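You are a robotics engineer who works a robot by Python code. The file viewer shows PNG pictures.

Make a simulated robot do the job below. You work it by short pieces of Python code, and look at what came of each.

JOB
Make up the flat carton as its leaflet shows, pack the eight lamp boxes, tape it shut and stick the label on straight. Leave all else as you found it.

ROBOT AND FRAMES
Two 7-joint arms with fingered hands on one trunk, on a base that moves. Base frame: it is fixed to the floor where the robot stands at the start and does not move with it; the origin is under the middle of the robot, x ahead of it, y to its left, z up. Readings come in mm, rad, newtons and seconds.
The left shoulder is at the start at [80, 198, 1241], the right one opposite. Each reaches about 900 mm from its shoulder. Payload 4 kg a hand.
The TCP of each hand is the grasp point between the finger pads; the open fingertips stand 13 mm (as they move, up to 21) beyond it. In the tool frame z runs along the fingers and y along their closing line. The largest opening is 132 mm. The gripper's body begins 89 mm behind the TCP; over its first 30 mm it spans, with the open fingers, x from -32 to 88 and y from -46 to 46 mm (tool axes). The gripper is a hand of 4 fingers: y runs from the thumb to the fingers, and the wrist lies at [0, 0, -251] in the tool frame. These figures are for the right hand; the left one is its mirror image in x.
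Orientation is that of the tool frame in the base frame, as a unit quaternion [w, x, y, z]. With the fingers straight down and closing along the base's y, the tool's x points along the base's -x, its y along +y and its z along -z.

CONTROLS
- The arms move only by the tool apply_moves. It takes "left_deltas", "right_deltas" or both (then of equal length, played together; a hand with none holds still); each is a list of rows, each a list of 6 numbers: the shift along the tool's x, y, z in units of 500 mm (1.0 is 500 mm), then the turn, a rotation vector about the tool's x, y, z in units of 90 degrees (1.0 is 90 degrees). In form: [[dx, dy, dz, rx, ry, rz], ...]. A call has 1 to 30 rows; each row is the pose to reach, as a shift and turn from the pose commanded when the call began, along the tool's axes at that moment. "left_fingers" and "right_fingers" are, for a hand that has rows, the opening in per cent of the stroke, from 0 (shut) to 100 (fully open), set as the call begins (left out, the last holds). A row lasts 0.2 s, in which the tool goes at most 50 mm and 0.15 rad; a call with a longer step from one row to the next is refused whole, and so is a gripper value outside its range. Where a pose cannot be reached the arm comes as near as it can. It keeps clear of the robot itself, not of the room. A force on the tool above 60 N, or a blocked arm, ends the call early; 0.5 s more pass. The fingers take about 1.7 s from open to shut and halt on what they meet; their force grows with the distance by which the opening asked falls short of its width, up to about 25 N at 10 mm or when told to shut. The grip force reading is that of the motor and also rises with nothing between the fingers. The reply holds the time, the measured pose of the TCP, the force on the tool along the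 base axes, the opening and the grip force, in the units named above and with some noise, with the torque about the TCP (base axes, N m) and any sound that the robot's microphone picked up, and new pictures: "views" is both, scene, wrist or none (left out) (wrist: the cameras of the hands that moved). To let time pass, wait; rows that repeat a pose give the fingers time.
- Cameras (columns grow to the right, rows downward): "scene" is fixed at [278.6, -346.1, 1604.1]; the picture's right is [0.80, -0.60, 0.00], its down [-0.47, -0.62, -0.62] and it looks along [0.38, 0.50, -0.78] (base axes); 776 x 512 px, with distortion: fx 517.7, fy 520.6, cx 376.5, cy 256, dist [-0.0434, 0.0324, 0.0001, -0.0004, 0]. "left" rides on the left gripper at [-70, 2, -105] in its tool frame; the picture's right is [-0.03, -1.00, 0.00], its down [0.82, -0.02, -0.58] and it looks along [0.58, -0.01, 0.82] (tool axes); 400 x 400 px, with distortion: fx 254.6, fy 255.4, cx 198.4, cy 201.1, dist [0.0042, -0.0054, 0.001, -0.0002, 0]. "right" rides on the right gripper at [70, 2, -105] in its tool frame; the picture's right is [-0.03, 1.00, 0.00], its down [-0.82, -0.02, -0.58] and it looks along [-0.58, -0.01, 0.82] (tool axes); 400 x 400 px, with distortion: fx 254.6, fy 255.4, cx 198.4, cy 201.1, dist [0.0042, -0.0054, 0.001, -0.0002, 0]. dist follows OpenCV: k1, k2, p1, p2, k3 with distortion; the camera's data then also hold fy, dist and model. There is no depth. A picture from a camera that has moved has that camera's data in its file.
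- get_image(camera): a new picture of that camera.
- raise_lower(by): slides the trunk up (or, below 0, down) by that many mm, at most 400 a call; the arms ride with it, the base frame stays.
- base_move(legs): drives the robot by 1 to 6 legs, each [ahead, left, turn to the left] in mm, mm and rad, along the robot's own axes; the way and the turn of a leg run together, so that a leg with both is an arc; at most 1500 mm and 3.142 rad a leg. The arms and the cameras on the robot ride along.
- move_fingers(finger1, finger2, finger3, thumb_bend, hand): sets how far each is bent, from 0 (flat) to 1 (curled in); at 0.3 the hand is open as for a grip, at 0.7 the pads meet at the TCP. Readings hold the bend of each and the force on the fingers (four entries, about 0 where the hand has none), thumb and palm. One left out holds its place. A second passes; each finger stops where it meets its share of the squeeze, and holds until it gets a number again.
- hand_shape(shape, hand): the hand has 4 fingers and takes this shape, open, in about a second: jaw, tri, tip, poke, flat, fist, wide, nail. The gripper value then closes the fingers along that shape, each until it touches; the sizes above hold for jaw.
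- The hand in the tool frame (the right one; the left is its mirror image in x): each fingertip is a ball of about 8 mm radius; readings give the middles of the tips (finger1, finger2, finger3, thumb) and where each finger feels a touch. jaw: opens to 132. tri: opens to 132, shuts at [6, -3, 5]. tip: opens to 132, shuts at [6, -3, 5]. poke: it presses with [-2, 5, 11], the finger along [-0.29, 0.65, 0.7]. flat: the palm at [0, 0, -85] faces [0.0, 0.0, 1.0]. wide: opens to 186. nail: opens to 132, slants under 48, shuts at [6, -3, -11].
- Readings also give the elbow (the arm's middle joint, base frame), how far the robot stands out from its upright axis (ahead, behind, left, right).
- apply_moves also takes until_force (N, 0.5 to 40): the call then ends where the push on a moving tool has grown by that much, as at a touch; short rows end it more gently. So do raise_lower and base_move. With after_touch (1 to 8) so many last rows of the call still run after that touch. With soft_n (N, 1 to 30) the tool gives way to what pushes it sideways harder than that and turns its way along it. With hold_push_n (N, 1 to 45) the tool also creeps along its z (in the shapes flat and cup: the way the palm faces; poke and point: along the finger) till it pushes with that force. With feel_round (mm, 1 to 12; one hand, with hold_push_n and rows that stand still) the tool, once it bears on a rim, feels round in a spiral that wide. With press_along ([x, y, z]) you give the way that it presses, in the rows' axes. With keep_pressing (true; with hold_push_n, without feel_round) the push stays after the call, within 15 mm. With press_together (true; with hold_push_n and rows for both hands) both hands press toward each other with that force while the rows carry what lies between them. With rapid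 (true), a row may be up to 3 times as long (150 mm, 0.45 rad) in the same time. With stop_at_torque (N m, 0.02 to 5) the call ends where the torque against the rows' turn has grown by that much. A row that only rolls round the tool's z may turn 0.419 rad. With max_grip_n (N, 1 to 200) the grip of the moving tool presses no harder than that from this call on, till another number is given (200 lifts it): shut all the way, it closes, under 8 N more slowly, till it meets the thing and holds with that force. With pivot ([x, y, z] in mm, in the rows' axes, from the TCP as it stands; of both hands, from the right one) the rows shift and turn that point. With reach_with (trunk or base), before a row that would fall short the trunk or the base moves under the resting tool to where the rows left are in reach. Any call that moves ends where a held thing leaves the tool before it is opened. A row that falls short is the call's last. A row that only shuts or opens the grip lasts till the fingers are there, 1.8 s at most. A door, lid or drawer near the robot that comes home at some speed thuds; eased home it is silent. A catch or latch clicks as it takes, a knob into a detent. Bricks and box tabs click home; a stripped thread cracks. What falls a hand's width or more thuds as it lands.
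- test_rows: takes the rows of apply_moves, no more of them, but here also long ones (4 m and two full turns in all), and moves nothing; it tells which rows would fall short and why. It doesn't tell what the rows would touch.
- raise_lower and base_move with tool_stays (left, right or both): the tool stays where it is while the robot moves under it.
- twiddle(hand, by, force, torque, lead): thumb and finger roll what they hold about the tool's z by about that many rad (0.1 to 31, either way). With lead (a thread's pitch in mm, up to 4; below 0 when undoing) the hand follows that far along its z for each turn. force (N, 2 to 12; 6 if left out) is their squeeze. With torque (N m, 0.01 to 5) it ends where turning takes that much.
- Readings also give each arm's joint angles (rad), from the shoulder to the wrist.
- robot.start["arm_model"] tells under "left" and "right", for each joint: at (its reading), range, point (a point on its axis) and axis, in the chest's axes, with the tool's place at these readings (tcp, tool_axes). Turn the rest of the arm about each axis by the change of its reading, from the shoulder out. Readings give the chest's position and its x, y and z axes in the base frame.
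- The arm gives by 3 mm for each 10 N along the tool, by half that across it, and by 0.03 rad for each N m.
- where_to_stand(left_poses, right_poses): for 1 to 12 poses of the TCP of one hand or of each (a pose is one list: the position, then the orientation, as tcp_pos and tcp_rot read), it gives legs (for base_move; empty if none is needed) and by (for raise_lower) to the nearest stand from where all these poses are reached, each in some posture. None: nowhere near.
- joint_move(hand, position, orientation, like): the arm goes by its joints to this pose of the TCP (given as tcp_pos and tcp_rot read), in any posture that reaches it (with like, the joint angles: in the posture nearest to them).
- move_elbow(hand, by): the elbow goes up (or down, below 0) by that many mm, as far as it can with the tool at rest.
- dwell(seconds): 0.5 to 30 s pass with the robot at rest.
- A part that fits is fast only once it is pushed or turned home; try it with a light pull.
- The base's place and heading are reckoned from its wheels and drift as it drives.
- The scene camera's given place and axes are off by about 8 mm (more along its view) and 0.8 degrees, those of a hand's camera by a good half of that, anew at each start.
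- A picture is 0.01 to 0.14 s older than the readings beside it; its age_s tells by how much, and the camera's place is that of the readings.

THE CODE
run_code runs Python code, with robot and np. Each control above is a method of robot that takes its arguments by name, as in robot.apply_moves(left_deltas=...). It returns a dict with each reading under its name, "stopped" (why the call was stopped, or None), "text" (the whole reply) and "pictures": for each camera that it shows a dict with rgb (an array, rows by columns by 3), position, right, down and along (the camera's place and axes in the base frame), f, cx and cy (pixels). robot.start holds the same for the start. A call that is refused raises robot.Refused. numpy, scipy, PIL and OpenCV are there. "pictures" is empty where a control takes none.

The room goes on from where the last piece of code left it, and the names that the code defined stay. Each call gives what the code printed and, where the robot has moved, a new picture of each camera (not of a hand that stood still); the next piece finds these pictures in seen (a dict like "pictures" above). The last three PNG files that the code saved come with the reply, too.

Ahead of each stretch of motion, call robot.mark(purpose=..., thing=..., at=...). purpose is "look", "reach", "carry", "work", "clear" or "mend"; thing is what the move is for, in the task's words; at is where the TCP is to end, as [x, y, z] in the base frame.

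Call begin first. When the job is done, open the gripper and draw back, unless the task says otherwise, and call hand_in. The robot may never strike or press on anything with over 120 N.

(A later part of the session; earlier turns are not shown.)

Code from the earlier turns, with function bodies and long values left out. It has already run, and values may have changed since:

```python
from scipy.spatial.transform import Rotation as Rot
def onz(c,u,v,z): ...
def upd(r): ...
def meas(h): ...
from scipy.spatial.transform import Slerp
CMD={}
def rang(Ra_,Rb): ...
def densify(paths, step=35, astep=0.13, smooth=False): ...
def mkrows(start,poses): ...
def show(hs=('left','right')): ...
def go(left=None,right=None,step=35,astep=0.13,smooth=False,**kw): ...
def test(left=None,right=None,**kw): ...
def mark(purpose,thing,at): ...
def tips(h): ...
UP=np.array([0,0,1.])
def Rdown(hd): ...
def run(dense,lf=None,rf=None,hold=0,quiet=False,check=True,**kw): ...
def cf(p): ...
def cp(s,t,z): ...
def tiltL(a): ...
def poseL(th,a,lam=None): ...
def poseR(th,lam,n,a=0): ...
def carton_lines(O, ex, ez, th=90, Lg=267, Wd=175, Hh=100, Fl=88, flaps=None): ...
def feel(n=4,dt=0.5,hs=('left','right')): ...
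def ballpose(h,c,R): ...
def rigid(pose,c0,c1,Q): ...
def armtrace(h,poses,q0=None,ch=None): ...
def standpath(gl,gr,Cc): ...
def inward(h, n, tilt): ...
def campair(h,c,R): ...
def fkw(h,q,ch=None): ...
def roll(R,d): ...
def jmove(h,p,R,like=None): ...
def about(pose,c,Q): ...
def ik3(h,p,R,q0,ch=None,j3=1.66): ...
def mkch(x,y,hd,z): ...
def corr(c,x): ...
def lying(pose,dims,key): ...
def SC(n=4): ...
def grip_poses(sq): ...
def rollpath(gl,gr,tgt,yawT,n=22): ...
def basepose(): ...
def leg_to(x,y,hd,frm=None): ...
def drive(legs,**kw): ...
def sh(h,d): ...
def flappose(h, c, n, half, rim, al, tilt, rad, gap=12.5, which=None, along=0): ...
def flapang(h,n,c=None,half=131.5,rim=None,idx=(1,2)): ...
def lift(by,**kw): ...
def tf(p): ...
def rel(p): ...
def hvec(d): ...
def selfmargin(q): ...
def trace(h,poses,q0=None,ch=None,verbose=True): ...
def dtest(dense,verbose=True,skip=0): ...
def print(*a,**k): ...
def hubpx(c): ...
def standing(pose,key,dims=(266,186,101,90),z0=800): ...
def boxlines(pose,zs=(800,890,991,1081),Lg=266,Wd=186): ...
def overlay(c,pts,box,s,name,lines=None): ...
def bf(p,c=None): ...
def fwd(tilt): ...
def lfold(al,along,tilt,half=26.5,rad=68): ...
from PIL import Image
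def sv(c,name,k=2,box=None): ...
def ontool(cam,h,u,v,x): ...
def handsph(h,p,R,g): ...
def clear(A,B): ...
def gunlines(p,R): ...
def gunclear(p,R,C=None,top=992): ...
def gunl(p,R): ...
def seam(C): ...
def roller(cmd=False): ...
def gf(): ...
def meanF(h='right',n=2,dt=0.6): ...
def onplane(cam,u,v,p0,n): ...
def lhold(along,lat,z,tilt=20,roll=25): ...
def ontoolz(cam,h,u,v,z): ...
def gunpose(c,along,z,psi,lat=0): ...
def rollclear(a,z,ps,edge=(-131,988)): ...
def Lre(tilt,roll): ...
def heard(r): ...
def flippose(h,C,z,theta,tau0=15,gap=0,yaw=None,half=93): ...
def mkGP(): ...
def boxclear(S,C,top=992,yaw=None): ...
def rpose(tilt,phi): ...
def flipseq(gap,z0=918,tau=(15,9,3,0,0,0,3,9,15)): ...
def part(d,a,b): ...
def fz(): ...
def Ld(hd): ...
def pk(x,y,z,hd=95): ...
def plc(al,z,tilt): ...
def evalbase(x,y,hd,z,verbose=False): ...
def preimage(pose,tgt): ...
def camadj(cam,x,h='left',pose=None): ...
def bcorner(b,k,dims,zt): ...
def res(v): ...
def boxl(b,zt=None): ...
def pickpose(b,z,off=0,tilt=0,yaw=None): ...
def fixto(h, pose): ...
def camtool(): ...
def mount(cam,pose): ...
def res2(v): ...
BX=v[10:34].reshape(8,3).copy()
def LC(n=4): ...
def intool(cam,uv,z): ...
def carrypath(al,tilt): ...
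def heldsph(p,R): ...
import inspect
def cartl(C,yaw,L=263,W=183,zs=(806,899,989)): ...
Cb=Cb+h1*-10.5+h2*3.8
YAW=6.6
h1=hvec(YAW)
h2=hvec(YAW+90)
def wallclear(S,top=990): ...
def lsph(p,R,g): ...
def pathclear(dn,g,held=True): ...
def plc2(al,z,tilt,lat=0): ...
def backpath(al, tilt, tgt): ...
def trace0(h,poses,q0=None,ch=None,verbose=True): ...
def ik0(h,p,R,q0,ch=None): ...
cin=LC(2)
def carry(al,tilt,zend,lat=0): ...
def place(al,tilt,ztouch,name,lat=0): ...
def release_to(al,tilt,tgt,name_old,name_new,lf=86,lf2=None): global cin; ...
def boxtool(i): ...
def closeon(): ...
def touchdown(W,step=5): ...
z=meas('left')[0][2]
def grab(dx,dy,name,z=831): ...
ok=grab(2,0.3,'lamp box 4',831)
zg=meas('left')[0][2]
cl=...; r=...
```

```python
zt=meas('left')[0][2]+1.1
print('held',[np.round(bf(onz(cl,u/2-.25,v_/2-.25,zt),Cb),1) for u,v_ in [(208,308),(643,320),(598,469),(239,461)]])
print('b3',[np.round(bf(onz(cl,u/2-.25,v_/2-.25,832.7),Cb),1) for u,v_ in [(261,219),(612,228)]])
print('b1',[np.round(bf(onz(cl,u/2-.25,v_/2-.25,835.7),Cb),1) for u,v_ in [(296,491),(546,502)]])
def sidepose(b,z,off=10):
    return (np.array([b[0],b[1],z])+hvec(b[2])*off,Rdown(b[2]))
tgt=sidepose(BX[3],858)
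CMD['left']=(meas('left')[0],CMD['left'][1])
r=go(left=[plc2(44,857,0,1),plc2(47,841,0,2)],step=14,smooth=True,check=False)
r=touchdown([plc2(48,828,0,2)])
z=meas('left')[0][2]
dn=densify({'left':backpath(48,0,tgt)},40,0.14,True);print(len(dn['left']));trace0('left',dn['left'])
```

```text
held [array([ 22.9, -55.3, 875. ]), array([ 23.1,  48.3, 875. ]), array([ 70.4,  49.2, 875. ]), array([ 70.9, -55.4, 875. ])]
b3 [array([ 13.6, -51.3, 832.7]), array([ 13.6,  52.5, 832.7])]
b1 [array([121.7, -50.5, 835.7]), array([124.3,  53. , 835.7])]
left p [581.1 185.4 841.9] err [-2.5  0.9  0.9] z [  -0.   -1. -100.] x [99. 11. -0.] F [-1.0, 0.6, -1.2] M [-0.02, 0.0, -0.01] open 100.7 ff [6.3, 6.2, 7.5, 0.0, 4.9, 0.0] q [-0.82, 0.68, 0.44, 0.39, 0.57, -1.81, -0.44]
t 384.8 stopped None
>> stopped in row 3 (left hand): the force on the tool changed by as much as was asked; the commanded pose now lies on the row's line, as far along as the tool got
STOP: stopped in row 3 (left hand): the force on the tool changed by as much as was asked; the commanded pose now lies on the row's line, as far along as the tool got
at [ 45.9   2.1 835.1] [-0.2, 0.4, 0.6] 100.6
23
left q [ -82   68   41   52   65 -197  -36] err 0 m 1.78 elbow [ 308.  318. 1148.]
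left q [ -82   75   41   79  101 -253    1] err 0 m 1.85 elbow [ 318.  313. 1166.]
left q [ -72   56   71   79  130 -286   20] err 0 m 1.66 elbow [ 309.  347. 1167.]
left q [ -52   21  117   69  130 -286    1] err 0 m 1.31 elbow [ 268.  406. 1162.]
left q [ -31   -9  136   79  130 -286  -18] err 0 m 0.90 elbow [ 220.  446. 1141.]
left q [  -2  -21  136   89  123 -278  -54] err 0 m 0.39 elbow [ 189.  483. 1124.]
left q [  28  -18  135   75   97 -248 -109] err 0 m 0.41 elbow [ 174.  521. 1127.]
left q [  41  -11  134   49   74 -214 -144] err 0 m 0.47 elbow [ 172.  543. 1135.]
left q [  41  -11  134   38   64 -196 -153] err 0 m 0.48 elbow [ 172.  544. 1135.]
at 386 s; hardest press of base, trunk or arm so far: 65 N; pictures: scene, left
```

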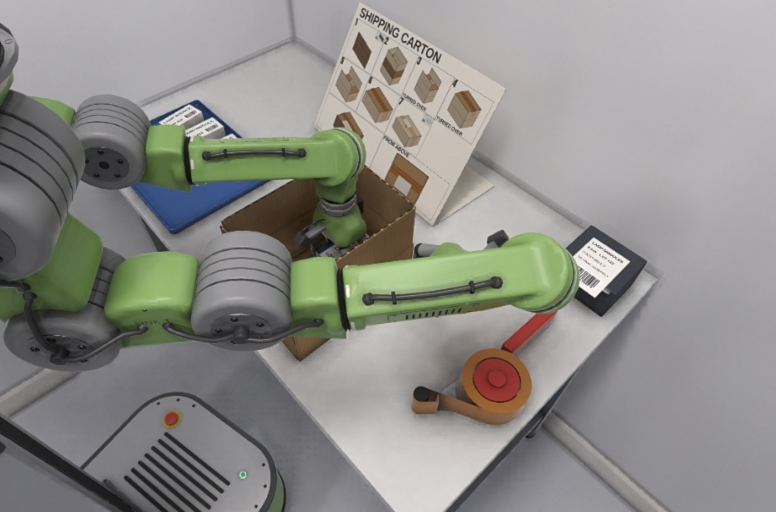

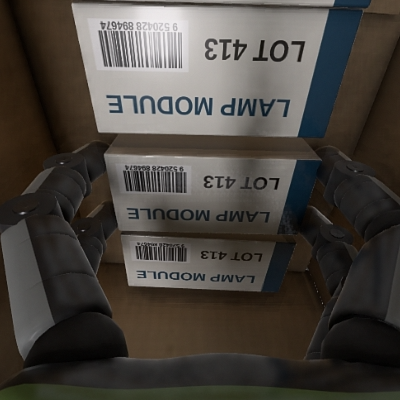

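```python
r=release_to(46,0,tgt,'lamp box 4','lamp box 5')
cl=LC(5)
overlay(cl,None,(0,0,400,400),2.5,'b.png',[boxl(BX[i]) for i in (3,5,6,7)]);print(boxtool(3),boxtool(7))
```

```text
clear [31. 83. 13. 15.]
111.8 [-0.5, 0.0, -1.1] [0.1, 0.1, 0.0, 0.0, 0.1, 0.0]
left p [390.2 761.6 852.9] err [ 0.5  2.1 -5.1] z [   0.    0. -100.] x [98. 18.  0.] F [0.8, -1.0, 0.2] M [0.03, 0.02, -0.02] open 112.2 ff [0.0, 0.0, 0.1, 0.0, 0.1, 0.0] q [0.41, -0.06, 1.06, 0.72, 0.74, -2.13, -1.44]
t 392.9 stopped None
[[ 41.7  25.8  20.5]
 [-63.6  25.8  20.5]
 [-63.5 -21.8  20.5]
 [ 41.8 -21.8  20.5]] [[161.6  19.1  20.5]
 [ 57.1  32.4  20.5]
 [ 51.1 -14.8  20.5]
 [155.6 -28.1  20.5]]
at 393 s; hardest press of base, trunk or arm so far: 65 N; pictures: scene, left, a.png, b.png
```

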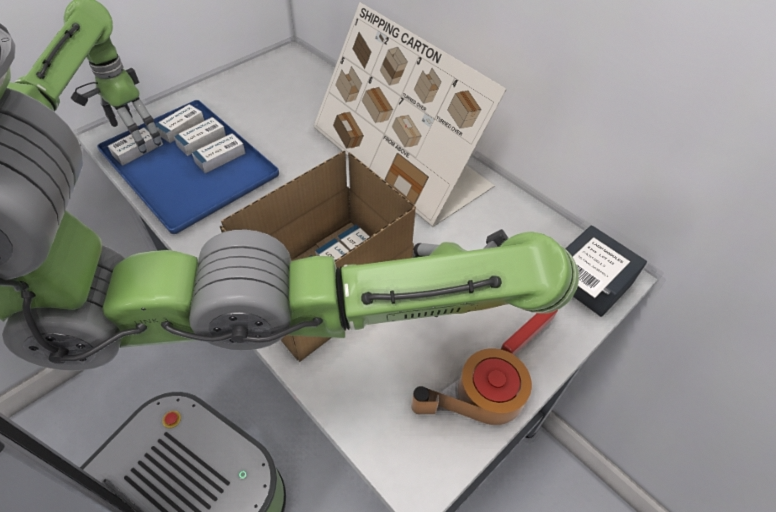

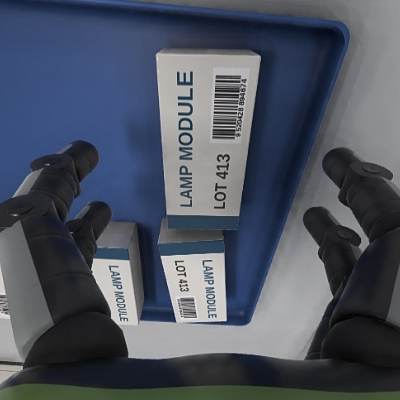

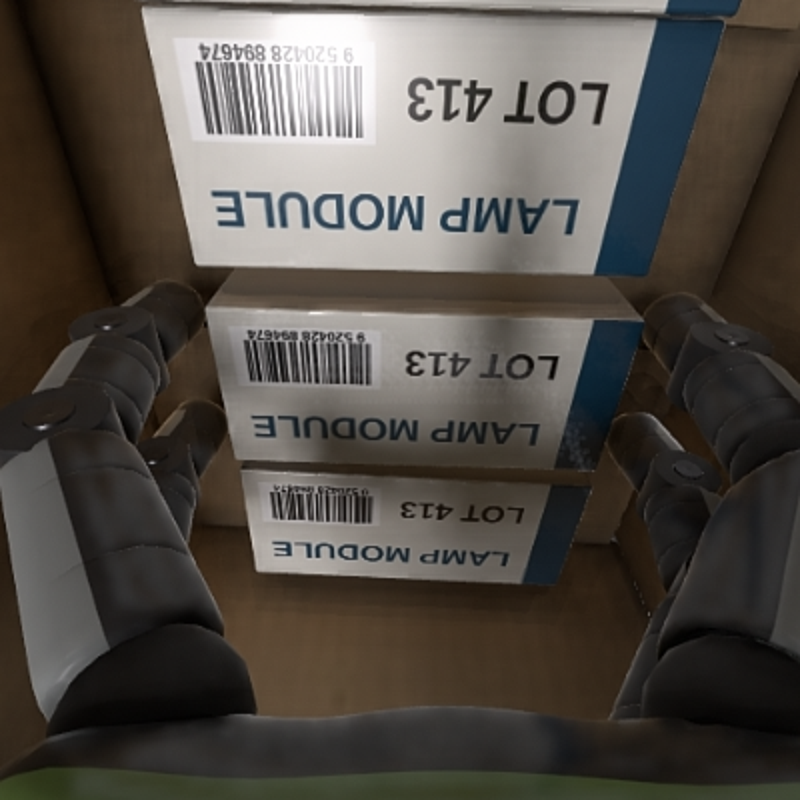

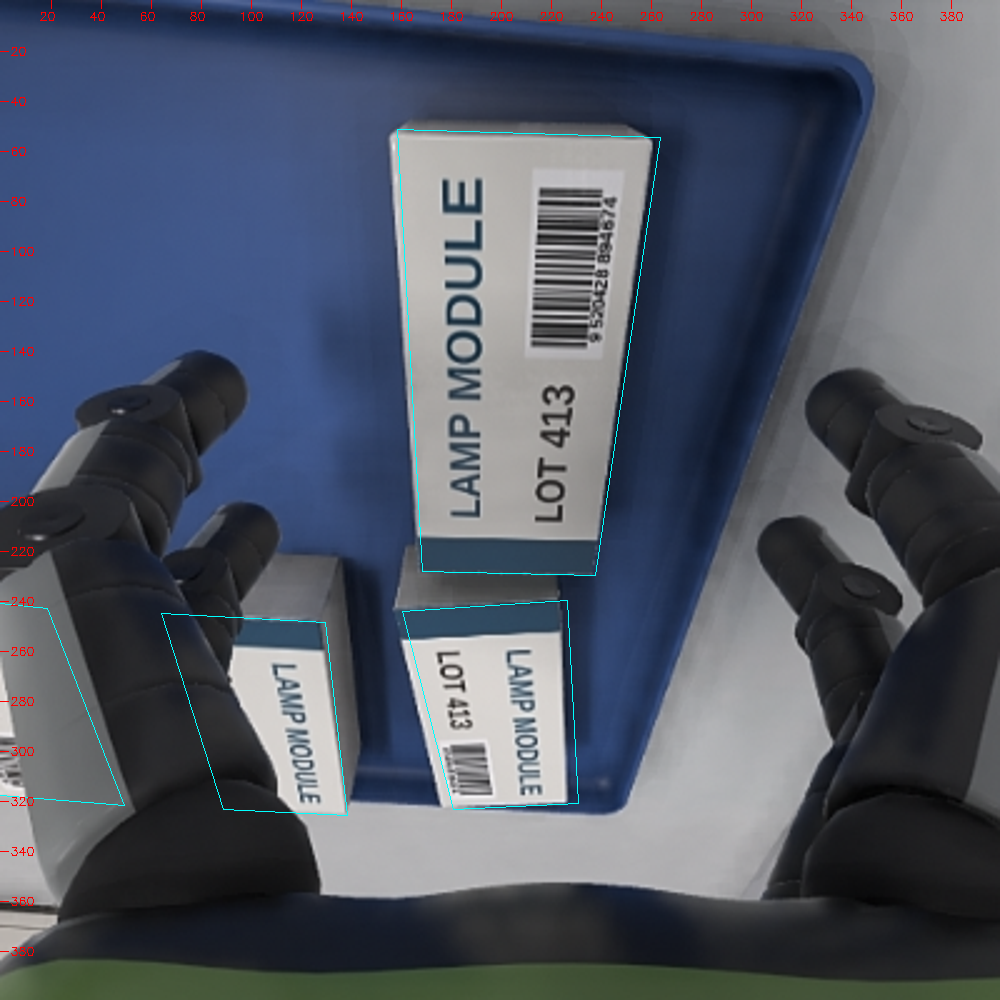

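```python
print([np.round(intool(cl,uv,832.4),1) for uv in [(155.5,52.5),(260.5,55.5),(236,229.5),(167,228)]],'rim',intool(cl,(305,150),816),intool(cl,(295,150),816))
CMD['left']=(meas('left')[0],CMD['left'][1])
p,R=CMD['left'];q=p+R[:,0]*-0.5+R[:,1]*3.2;q[2]=826.5
mark('reach','lamp box 5',q)
r=go(left=[(q+UP*18,R),(q+UP*11,R),(q+UP*5,R),(q,R)],step=20,lf=45,check=False)
ok=r['ok'] and max(r['left_finger forces'])<2
if ok:
    r=run({'left':[CMD['left']]},lf=0,max_grip_n=8,check=False,hold=1);print(r['left_fingertips'])
zg=meas('left')[0][2]
def plcs(al,z,lat=10): return (Cb+h1*al+h2*lat+UP*z,Rdown(YAW+90))
p,R=CMD['left'];Pe=plcs(-10,1031);sl=Slerp([0,1],Rot.from_matrix([R,Pe[1]]))
m=np.array([475,470,1005.])
W=[(p+UP*42,R),(p+UP*85+(m-p)*[.14,.14,0],sl(0.07).as_matrix()),(m,sl(0.5).as_matrix()),(Pe[0]+h2*110+UP*4,sl(0.9).as_matrix()),(Pe[0]+h2*8,Pe[1]),plcs(-10,975),plcs(-10,900),plcs(-10,868)]
dn=densify({'left':W},38,0.14,True)
def held2(p,R): return np.array([[*(p+R@np.array([x,y,z])),2] for x in np.linspace(-63,42,8) for y in(-24,24) for z in(-6,24)])
print(len(dn['left']),pathclear(dn['left'],33,False),np.array([wallclear(held2(*P_)) for P_ in dn['left']]).min(0),dtest(dn));trace0('left',dn['left'])
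```

```text
[array([-63.1,  27.3,  20.5]), array([-63.1, -20.4,  20.5]), array([ 41.4, -20.7,  20.5]), array([41.7, 27. , 20.5])] rim [-11.1 -59.9  36.9] [-10.9 -53.7  36.9]
left p [389.2 756.8 826.7] err [-1.1 -1.6  0.2] z [  -0.   -0. -100.] x [98. 18. -0.] F [0.3, 1.0, 0.0] M [0.0, 0.02, 0.02] open 64.8 ff [0.1, 0.0, 0.0, 0.0, 0.0, 0.0] q [0.4, -0.05, 1.0, 0.72, 0.69, -2.05, -1.48]
t 394.2 stopped None
left p [389.3 756.7 826.7] err [-1.  -1.7  0.2] z [   0.    0. -100.] x [98. 18.  0.] F [0.8, -0.9, -0.6] M [0.0, -0.02, 0.01] open 44.1 ff [6.8, 7.0, 7.5, 0.0, 6.2, 0.0] q [0.4, -0.05, 1.0, 0.72, 0.69, -2.05, -1.48]
t 395.7 stopped None
[[-18.6, 28.4, 4.4], [17.8, 28.1, 5.0], [17.2, -30.1, 4.7], [-19.0, -31.1, 5.6]]
22 (array([82., 62., 26.,  7.]), None) [115.  81.  18.  36.] True
left q [  40   -4  100   82   79 -223 -138] err 0 m 0.54 elbow [ 172.  544. 1088.]
left q [  23  -11  102  113  121 -277  -57] err 0 m 0.48 elbow [ 176.  516. 1081.]
left q [  -2  -27  136   97  130 -286    3] err 0 m 0.32 elbow [ 176.  480. 1115.]
left q [ -29  -27  153   80  130 -286   57] err 0 m 0.70 elbow [ 189.  448. 1144.]
left q [ -54  -10  155   59  124 -280  113] err 0 m 1.00 elbow [ 217.  412. 1172.]
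left q [ -77   20  154   15   93 -243  135] err 0 m 1.30 elbow [ 242.  363. 1222.]
left q [ -87   35  135    3   74 -214  135] err 0 m 1.45 elbow [ 256.  333. 1221.]
left q [ -87   33  113    3   56 -180  118] err 0 m 1.43 elbow [ 262.  330. 1180.]
at 396 s; hardest press of base, trunk or arm so far: 65 N; pictures: scene, left
```

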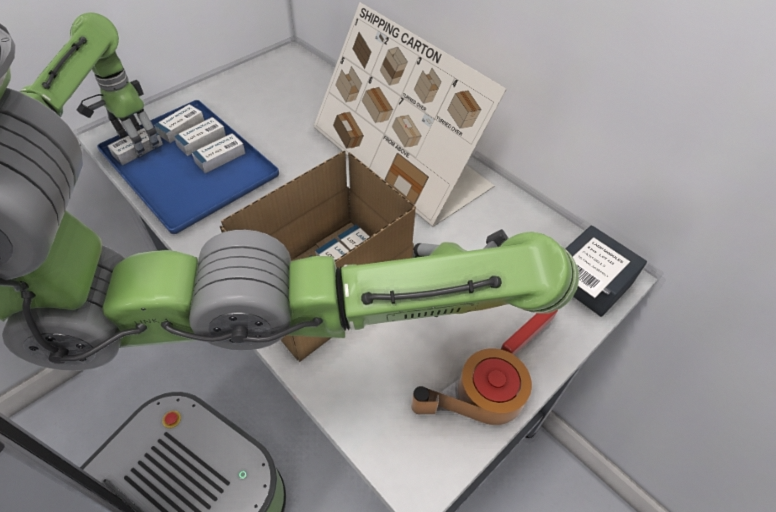

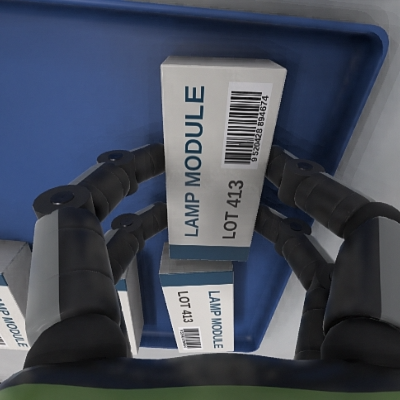

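```python
p,R=CMD['left'];Pe=plcs(-10,1031,16);sl=Slerp([0,1],Rot.from_matrix([R,Pe[1]]))
W=[(p+UP*42,R),(p+UP*85+(m-p)*[.14,.14,0],sl(0.07).as_matrix()),(m,sl(0.5).as_matrix()),(Pe[0]+h2*110+UP*4,sl(0.9).as_matrix()),(Pe[0]+h2*8,Pe[1]),plcs(-10,975,16),plcs(-10,900,16),plcs(-10,869,16)]
dn=densify({'left':W},38,0.14,True);print(pathclear(dn['left'],33,False))
mark('carry','lamp box 5 into the carton',plcs(-10,857,16)[0])
r=run(dn);B=bf(meas('left')[0],Cb);print(np.round(B,1))
if r['ok'] and np.linalg.norm(r['left_contact_force'])<3:
    CMD['left']=(meas('left')[0],CMD['left'][1])
    r=touchdown([plcs(-10,851,15)])
    cl=LC(3);Image.fromarray(cl['rgb']).resize((800,800),Image.BICUBIC).save('a.png')
```

```text
(array([82., 62., 22., 13.]), None)
left p [524.9 194.9 873.7] err [-0.5  3.   4.7] z [   0.   -0. -100.] x [-12.  99.  -0.] F [0.0, 0.1, -1.5] M [0.02, 0.01, 0.0] open 43.9 ff [6.6, 7.0, 7.6, 0.0, 6.2, 0.0] q [-0.85, 0.25, 1.04, 0.32, 0.64, -1.96, 1.24]
t 401.1 stopped None
[-10.1  19.1 873.7]
>> stopped in row 5 (left hand): the force on the tool changed by as much as was asked; the commanded pose now lies on the row's line, as far along as the tool got
STOP: stopped in row 5 (left hand): the force on the tool changed by as much as was asked; the commanded pose now lies on the row's line, as far along as the tool got
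at [-10.   12.5 856.2] [-1.4, -0.2, 0.7] 43.9
at 403 s; hardest press of base, trunk or arm so far: 65 N; pictures: scene, left, a.png
```

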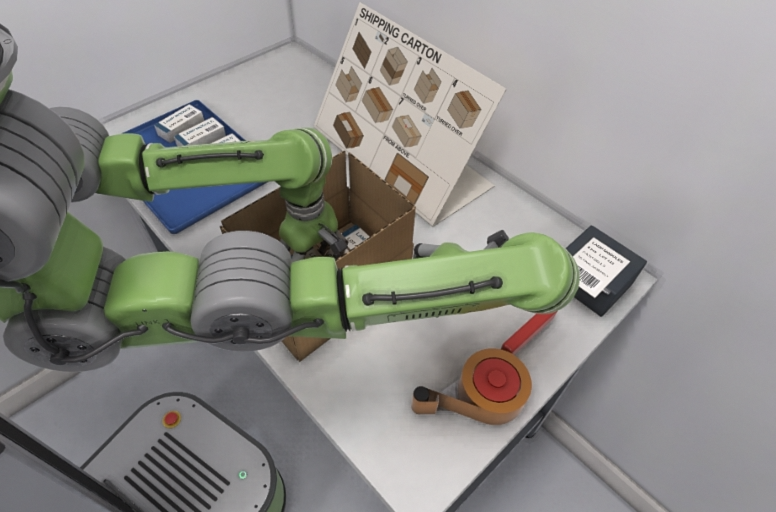

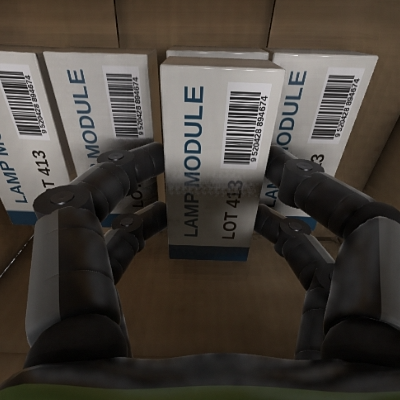

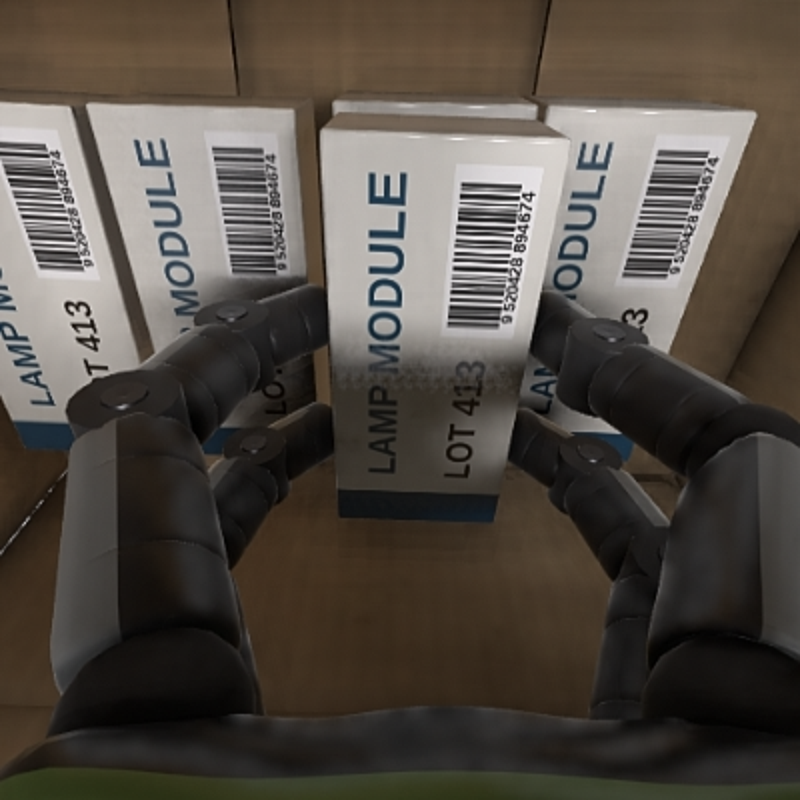

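```python
tgt=pickpose(BX[5],857,0,-5)
p,R=CMD['left'];Pe=plcs(-10,1015,17);sl=Slerp([0,1],Rot.from_matrix([R,tgt[1]]))
W=[(p+UP*2,R),plcs(-10,885,16),Pe,(Pe[0]+h2*100+UP*10,sl(0.2).as_matrix()),(np.array([530,440,985.]),sl(0.7).as_matrix()),(tgt[0]+UP*35,tgt[1]),tgt]
dn=densify({'left':W[1:]},40,0.14,True);dn['left']=[W[0]]+dn['left']
print(len(dn['left']),pathclear(dn['left'],66,False),dtest(dn))
assert pathclear(dn['left'],66,False)[0].min()>5
mark('reach','lamp box 6',tgt[0])
r=run(dn,lf=86)
cl=LC(5)
overlay(cl,None,(0,0,400,400),2.5,'b.png',[boxl(BX[i]) for i in (5,6,7)]);print(boxtool(5))
for al,tl in [(-60,-14),(-60,-16),(-60,-18)]:
    print(al,tl,pathclear([plc(al,z,tl) for z in (864,880,900)]+[plc(al+9,975,tl*.7)],66))
```

```text
18 (array([64., 44., 18., 10.]), None) True
left p [526.4 618.5 856.4] err [-0.7 -0.7 -0.6] z [   1.   -9. -100.] x [-8. 99. -9.] F [-0.3, -0.5, -0.8] M [0.01, -0.01, -0.02] open 112.4 ff [0.0, 0.0, 0.0, 0.1, 0.1, 0.0] q [0.04, 0.16, 1.05, 0.39, 0.75, -2.01, 0.34]
t 407.4 stopped None
[[-20.8  53.5  26. ]
 [-21.  -51.8  26.1]
 [ 26.4 -51.9  21.8]
 [ 26.6  53.4  21.7]]
-60 -14 (array([91.,  6., 14., 14.]), array([157.,  39.,  33.,  37.]))
-60 -16 (array([84., 11., 14., 14.]), array([157.,  38.,  33.,  37.]))
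-60 -18 (array([78., 15., 14., 14.]), array([157.,  38.,  33.,  37.]))
at 407 s; hardest press of base, trunk or arm so far: 65 N; pictures: scene, left, b.png
```

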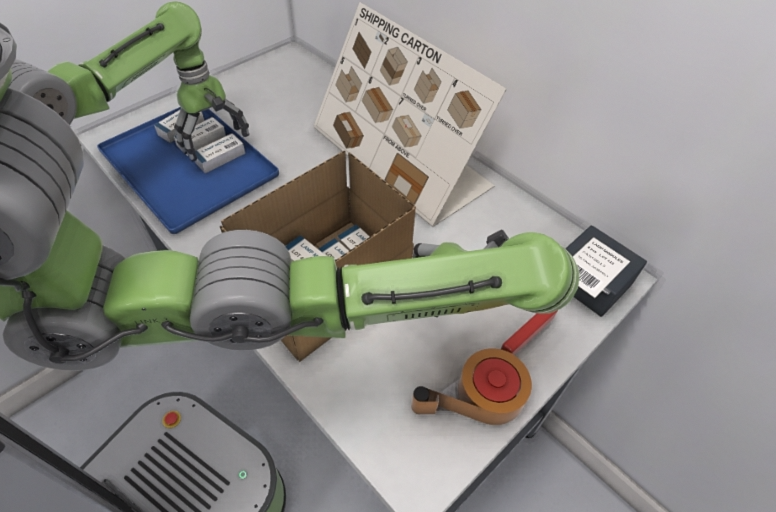

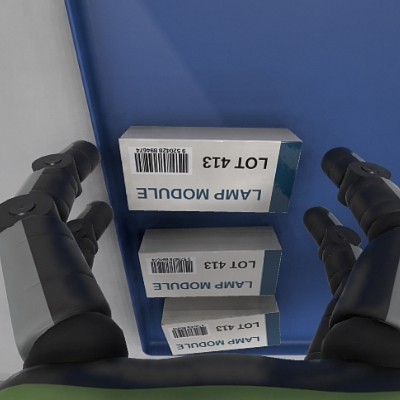

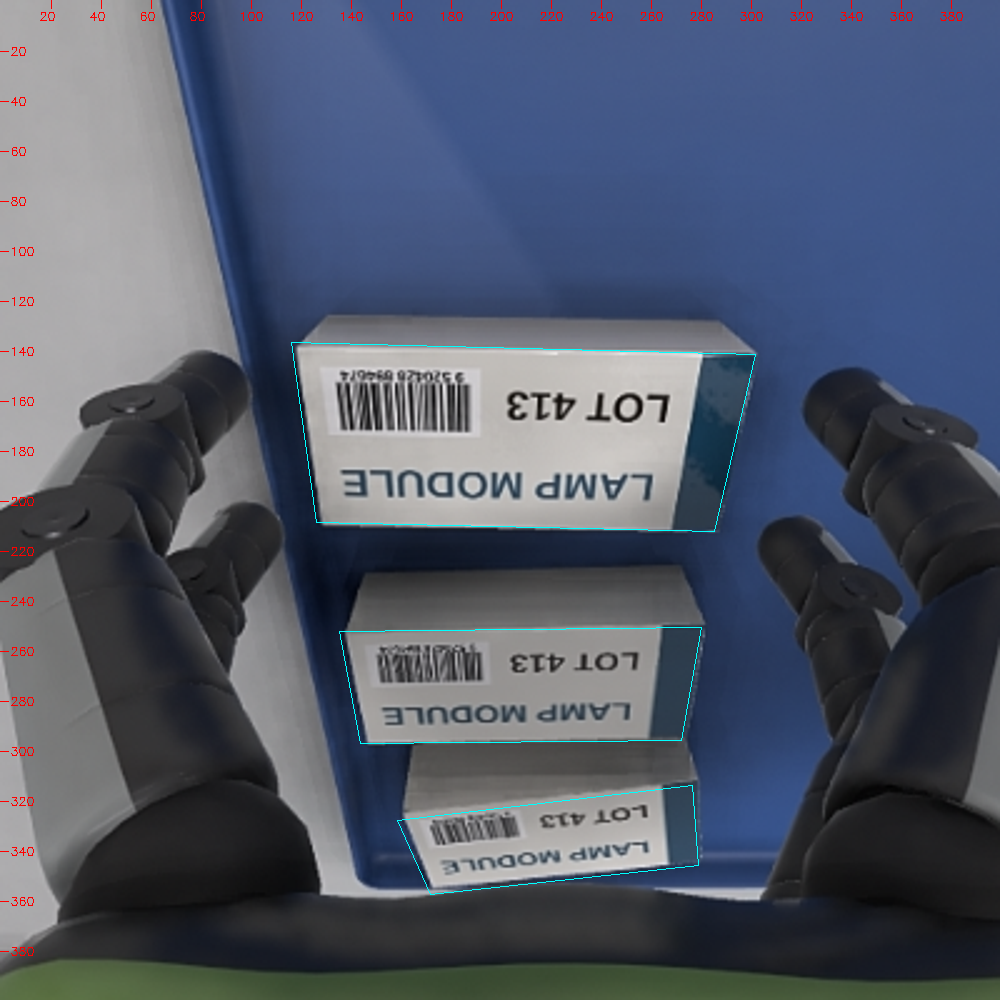

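```python
def closeon():
    r=run({'left':[CMD['left']]},lf=0,max_grip_n=8,check=False,hold=1)
    print(r['left_fingertips'])
    return min(r['left_finger forces'][i] for i in (0,1,2,4))>1.0 and 96<r['left_opening']<106
ok=grab(0.6,0.3,'lamp box 6',832.2);zg=meas('left')[0][2];print(ok,zg)
if ok:
    dn=carry(-61,-16,908);cle=pathclear(dn['left'],62);print(cle)
    assert min(cle[0].min(),cle[1].min())>=3
    mark('carry','lamp box 6 into the carton',plc(-61,869,-16)[0])
    r=run(dn);print(np.round(bf(meas('left')[0],Cb),1))
    cl=LC(3);Image.fromarray(cl['rgb']).resize((800,800),Image.BICUBIC).save('a.png')
```

```text
down [526.9 619.7 831.1] [-0.8, -0.3, 3.4] [0.0, 2.2, 0.1, 0.0, 0.0, 0.0]
left p [528.5 620.3 832.9] err [1.1 0.4 0.1] z [   1.   -9. -100.] x [-8. 99. -9.] F [2.0, 0.0, 2.8] M [0.05, -0.21, -0.01] open 104.1 ff [7.5, 5.3, 5.8, 0.0, 3.1, 0.0] q [0.04, 0.19, 0.97, 0.4, 0.71, -1.93, 0.29]
t 410.0 stopped None
[[-18.1, 59.5, 5.3], [17.5, 60.6, 6.7], [18.0, -56.1, 4.6], [-19.1, -56.9, 5.9]]
True 832.9
(array([86., 31., 18., 18.]), array([99., 37., 13., 37.]))
left p [474.3 169.3 909.3] err [-2.3 -0.8  1.3] z [-27.  -3. -96.] x [ 96.  11. -28.] F [0.3, -0.1, 0.2] M [0.0, -0.03, -0.02] open 101.7 ff [7.8, 3.5, 6.8, 0.0, 4.6, 0.0] q [-0.87, 0.39, 0.91, 0.37, 1.1, -2.43, 0.01]
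t 414.4 stopped None
[-63.3  -0.5 909.3]
at 414 s; hardest press of base, trunk or arm so far: 65 N; pictures: scene, left, a.png
```

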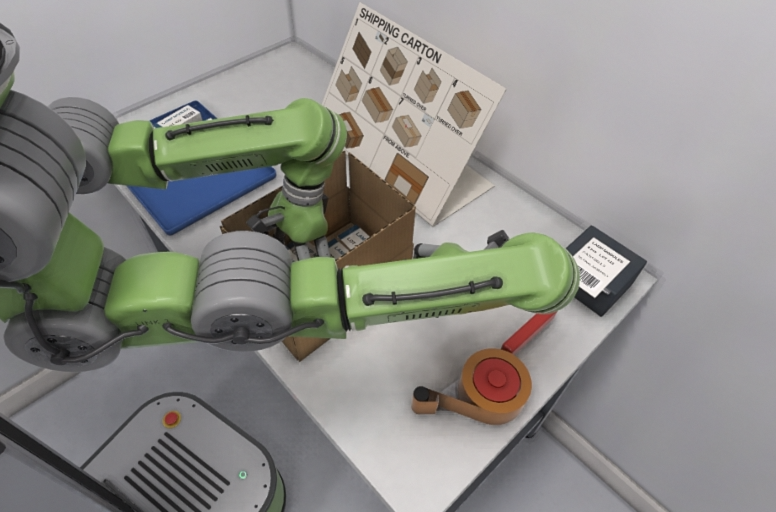

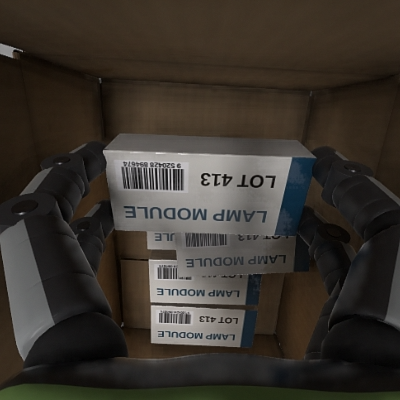

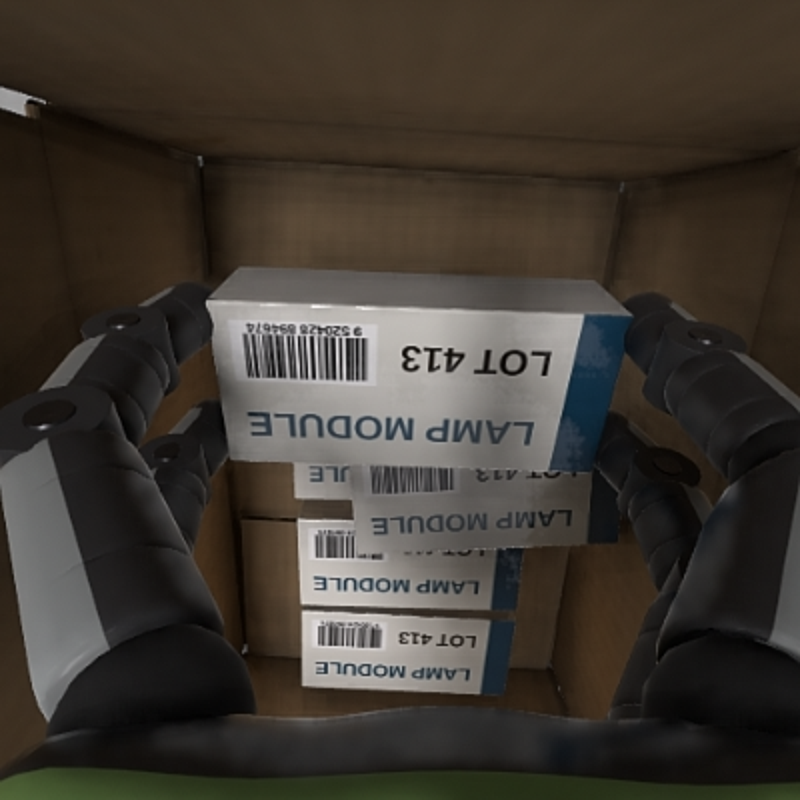

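```python
print('b5',[np.round(bf(onz(cl,u/2-.25,v_/2-.25,862.4),Cb),1) for u,v_ in [(357,539),(618,543),(352,470),(636,480)]])
print('b4',[np.round(bf(onz(cl,u/2-.25,v_/2-.25,835.7),Cb),1) for u,v_ in [(299,520),(303,604),(516,610)]])
print('b1',[np.round(bf(onz(cl,u/2-.25,v_/2-.25,835.7),Cb),1) for u,v_ in [(302,622),(304,686),(503,695),(515,622)]])
print('b3',[np.round(bf(onz(cl,u/2-.25,v_/2-.25,832.7),Cb),1) for u,v_ in [(296,499)]])
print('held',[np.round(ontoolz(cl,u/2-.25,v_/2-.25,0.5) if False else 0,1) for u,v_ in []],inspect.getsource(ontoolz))
cs=SC(4);overlay(cs,None,(200,150,440,330),4,'c.png');
im=np.clip(cl['rgb'].astype(float)*1.8,0,255).astype(np.uint8);Image.fromarray(im[200:360,100:340]).resize((1200,800),Image.BICUBIC).save('b.png')
```

```text
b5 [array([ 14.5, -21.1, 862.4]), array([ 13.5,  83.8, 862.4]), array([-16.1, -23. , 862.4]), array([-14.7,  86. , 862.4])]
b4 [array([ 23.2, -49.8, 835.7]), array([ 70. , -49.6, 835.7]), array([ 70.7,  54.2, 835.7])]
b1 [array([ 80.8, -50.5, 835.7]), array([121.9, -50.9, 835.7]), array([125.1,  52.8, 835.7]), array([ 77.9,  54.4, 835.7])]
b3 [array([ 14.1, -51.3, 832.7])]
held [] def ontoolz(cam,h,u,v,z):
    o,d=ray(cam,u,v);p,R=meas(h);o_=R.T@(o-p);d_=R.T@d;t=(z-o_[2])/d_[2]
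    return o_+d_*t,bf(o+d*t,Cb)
at 414 s; hardest press of base, trunk or arm so far: 65 N; pictures: c.png, b.png
```

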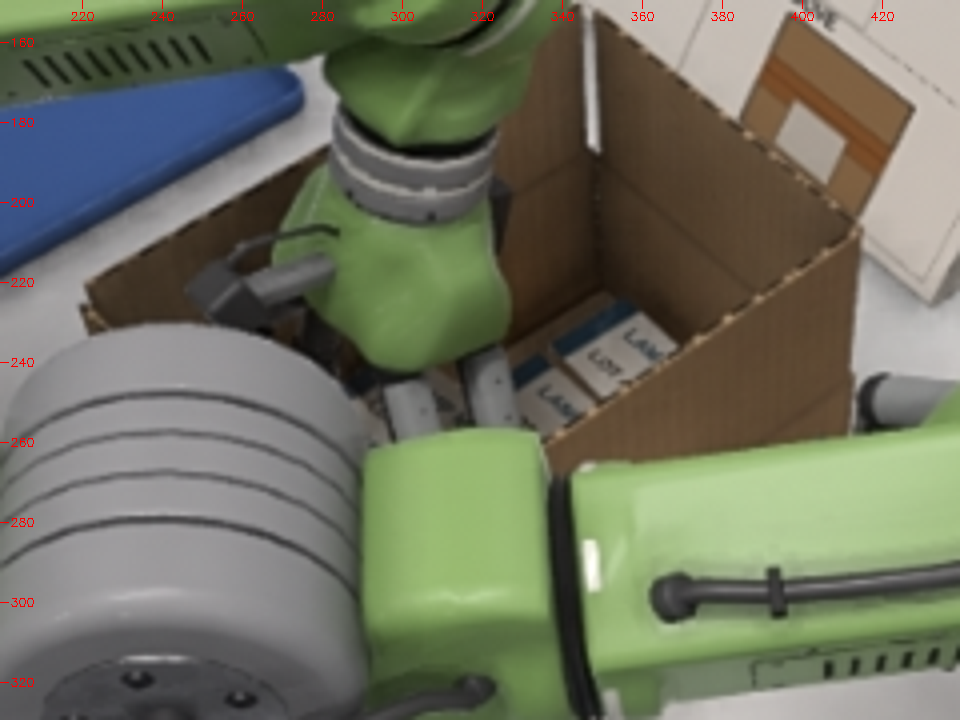

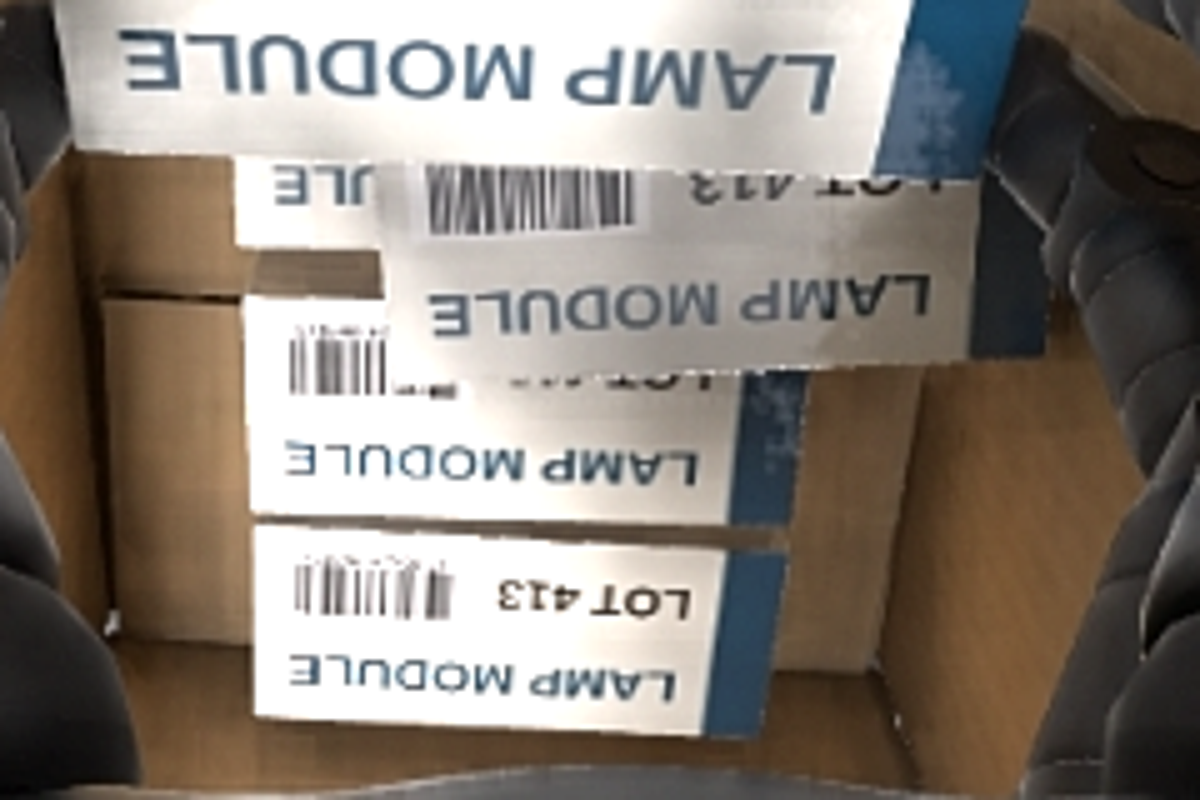

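```python
for (u,v_),zz in zip([(208,301),(630,318),(588,473),(230,461)],[2.6,2.6,-1.6,-1.6]): print([np.round(x,1) for x in ontoolz(cl,'left',u/2-.25,v_/2-.25,zz)])
CMD['left']=(meas('left')[0],CMD['left'][1])
r=go(left=[plc(-62,879,-16)],step=14,check=False)
r=touchdown([plc(-61.5,863,-16)])
z=meas('left')[0][2]
if z<873 and not r['ok']:
    r=release_to(-61,-16,pickpose(BX[6],857,-1,5),'lamp box 6','lamp box 7')
    cl=LC(5)
    overlay(cl,None,(0,0,400,400),2.5,'b.png',[boxl(BX[i]) for i in (6,7)]);print(boxtool(6))
```

```text
[array([-22.9,  52.7,   2.6]), array([-86.1, -53.2, 913.1])]
[array([-21.4, -50.6,   2.6]), array([-84.5,  50.1, 912.7])]
[array([ 26.1, -50.4,  -1.6]), array([-37.7,  49.8, 903.6])]
[array([25. , 54. , -1.6]), array([-39. , -54.6, 904. ])]
left p [475.9 170.7 879.4] err [0.3 0.7 0.4] z [-27.  -3. -96.] x [ 96.  11. -27.] F [-0.7, 0.0, -0.8] M [-0.03, 0.01, -0.02] open 101.7 ff [8.0, 3.5, 6.7, 0.0, 4.6, 0.0] q [-0.87, 0.42, 0.79, 0.41, 1.03, -2.33, -0.07]
t 416.1 stopped None
>> stopped in row 4 (left hand): the force on the tool changed by as much as was asked; the commanded pose now lies on the row's line, as far along as the tool got
STOP: stopped in row 4 (left hand): the force on the tool changed by as much as was asked; the commanded pose now lies on the row's line, as far along as the tool got
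at [-60.9   1.1 870.1] [0.4, -0.3, 0.4] 101.6
clear [97. 30. 14. 14.]
112.7 [0.6, 0.0, -0.3] [0.0, 0.0, 0.0, 0.0, 0.1, 0.0]
left p [514.7 701.7 855.2] err [-1.2  0.5 -1.8] z [  -1.    8. -100.] x [-12.  99.   8.] F [0.2, -0.5, -0.5] M [0.0, 0.0, -0.03] open 112.8 ff [0.0, 0.0, 0.0, 0.0, 0.0, 0.1] q [0.12, 0.24, 0.9, 0.5, 0.57, -1.97, 0.28]
t 423.8 stopped None
[[-26.   54.9  20.6]
 [-26.4 -50.4  21. ]
 [ 21.  -50.5  24.8]
 [ 21.4  54.8  24.4]]
at 424 s; hardest press of base, trunk or arm so far: 65 N; pictures: scene, left, a.png, b.png
```

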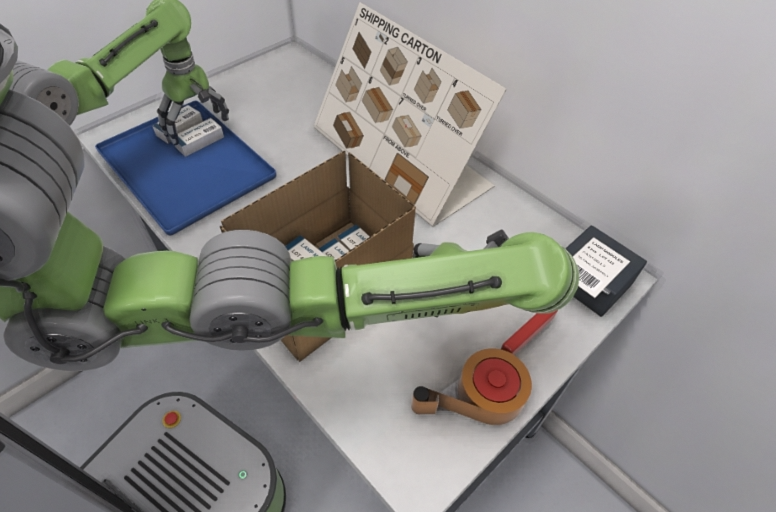

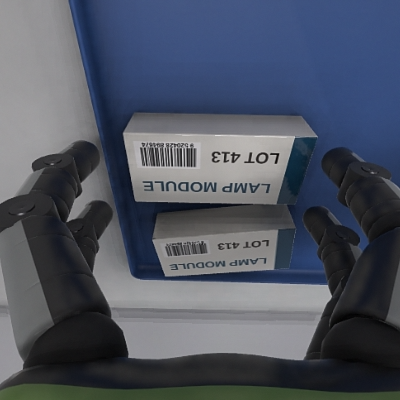

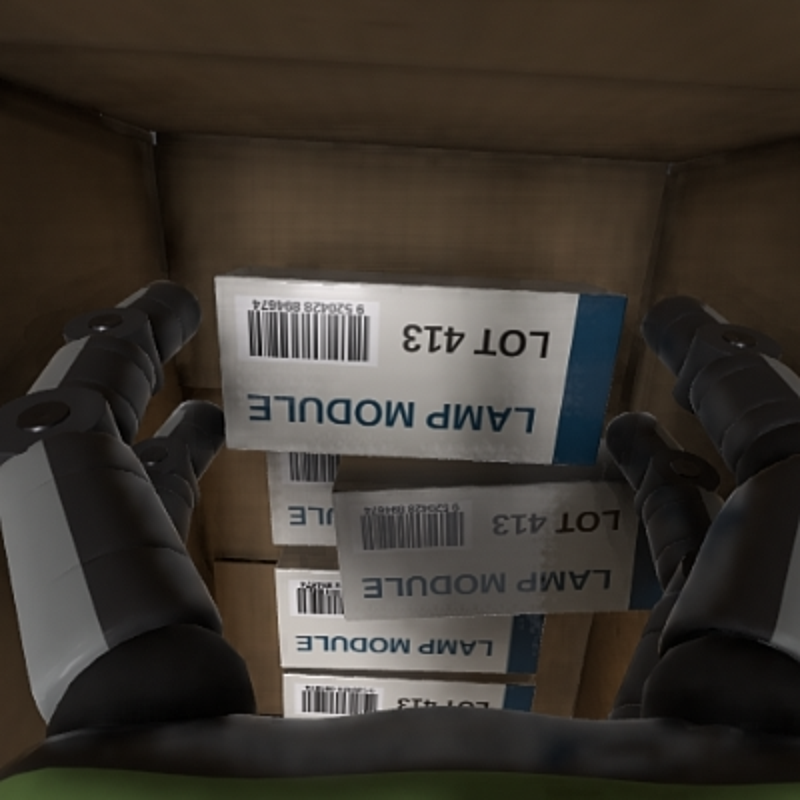

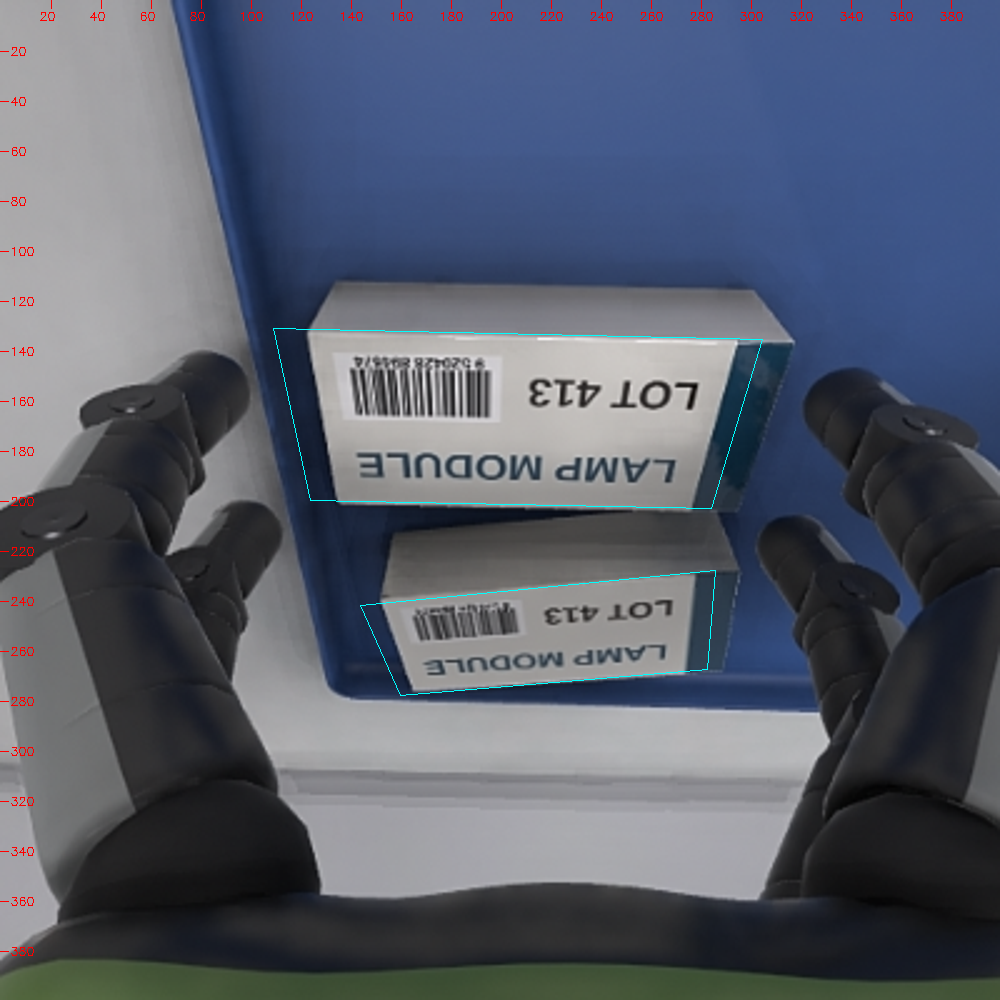

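```python
def refit(i,cam,uvs):
    P=np.array([onz(cam,*uv,832.4) for uv in uvs]);cen=P.mean(0)
    d_=(P[0]-P[1])+(P[3]-P[2]);yw=np.degrees(np.arctan2(d_[1],d_[0]))
    print('old',BX[i],'new',np.round([cen[0],cen[1],yw],1),'dims',np.linalg.norm(P[0]-P[1]),np.linalg.norm(P[1]-P[2]));BX[i]=(cen[0],cen[1],yw)
BX=[tuple(b) for b in BX]
refit(6,cl,[(123,132),(317,136),(295,204.5),(134.5,201)])
refit(7,cl,[(153,239),(296,227.5),(290,267),(165,276)])
B=boxtool(6);print(B)
dy=B[:,1].max()-54.3;dx=B[:,0].mean()+2
print(dx,dy)
ok=grab(dx,dy,'lamp box 7',832.6);zg=meas('left')[0][2];print(ok,zg)
if ok:
    dn=carry(95,14,880);cle=pathclear(dn['left'],62);print(cle)
    assert min(cle[0].min(),cle[1].min())>=3
    mark('carry','lamp box 7 into the carton',plc(95,869,14)[0])
    r=run(dn);print(np.round(bf(meas('left')[0],Cb),1))
    cl=LC(3);Image.fromarray(cl['rgb']).resize((800,800),Image.BICUBIC).save('a.png')
```

```text
old (np.float64(516.8913923657336), np.float64(701.2857598838923), np.float64(7.338534781637741)) new [509.7 701.1   7.4] dims 104.6523946482829 48.44714603284984
old (np.float64(495.22517013437863), np.float64(778.3542633348668), np.float64(17.44436676695138)) new [489.1 775.6  16. ] dims 104.68763840196175 46.78324059171194
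[[-25.3  47.8  20.7]
 [-25.7 -57.5  21.1]
 [ 21.7 -57.7  24.8]
 [ 22.2  47.6  24.5]]
0.22499999999999964 -6.5
down [509.1 701.1 831. ] [-0.7, 0.1, -1.0] [0.0, 0.0, 0.0, 0.0, 0.0, 0.0]
left p [509.3 701.  831.1] err [-0.1  0.4 -3.3] z [  -1.    8. -100.] x [-12.  99.   8.] F [0.6, -0.1, -0.3] M [0.0, 0.0, 0.01] open 99.4 ff [6.6, 5.8, 7.2, 0.0, 5.2, 0.0] q [0.12, 0.23, 0.86, 0.51, 0.54, -1.9, 0.24]
t 426.5 stopped None
[[-17.9, 56.8, 5.5], [17.4, 56.8, 4.6], [18.0, -58.1, 5.3], [-19.2, -58.2, 5.1]]
True 831.1
(array([  7., 107.,  18.,  18.]), array([  4., 187.,  14.,  37.]))
left p [632.3 185.8 878.2] err [ 0.8 -2.2 -1.8] z [ 24.   2. -97.] x [96. 11. 24.] F [-0.2, -0.3, -0.2] M [0.0, 0.0, 0.02] open 99.6 ff [6.5, 5.8, 7.2, 0.0, 5.2, 0.0] q [-0.84, 0.6, 0.52, 0.5, 0.39, -1.7, -0.46]
t 431.4 stopped None
[ 95.5  -2.3 878.2]
at 431 s; hardest press of base, trunk or arm so far: 65 N; pictures: scene, left, a.png
```

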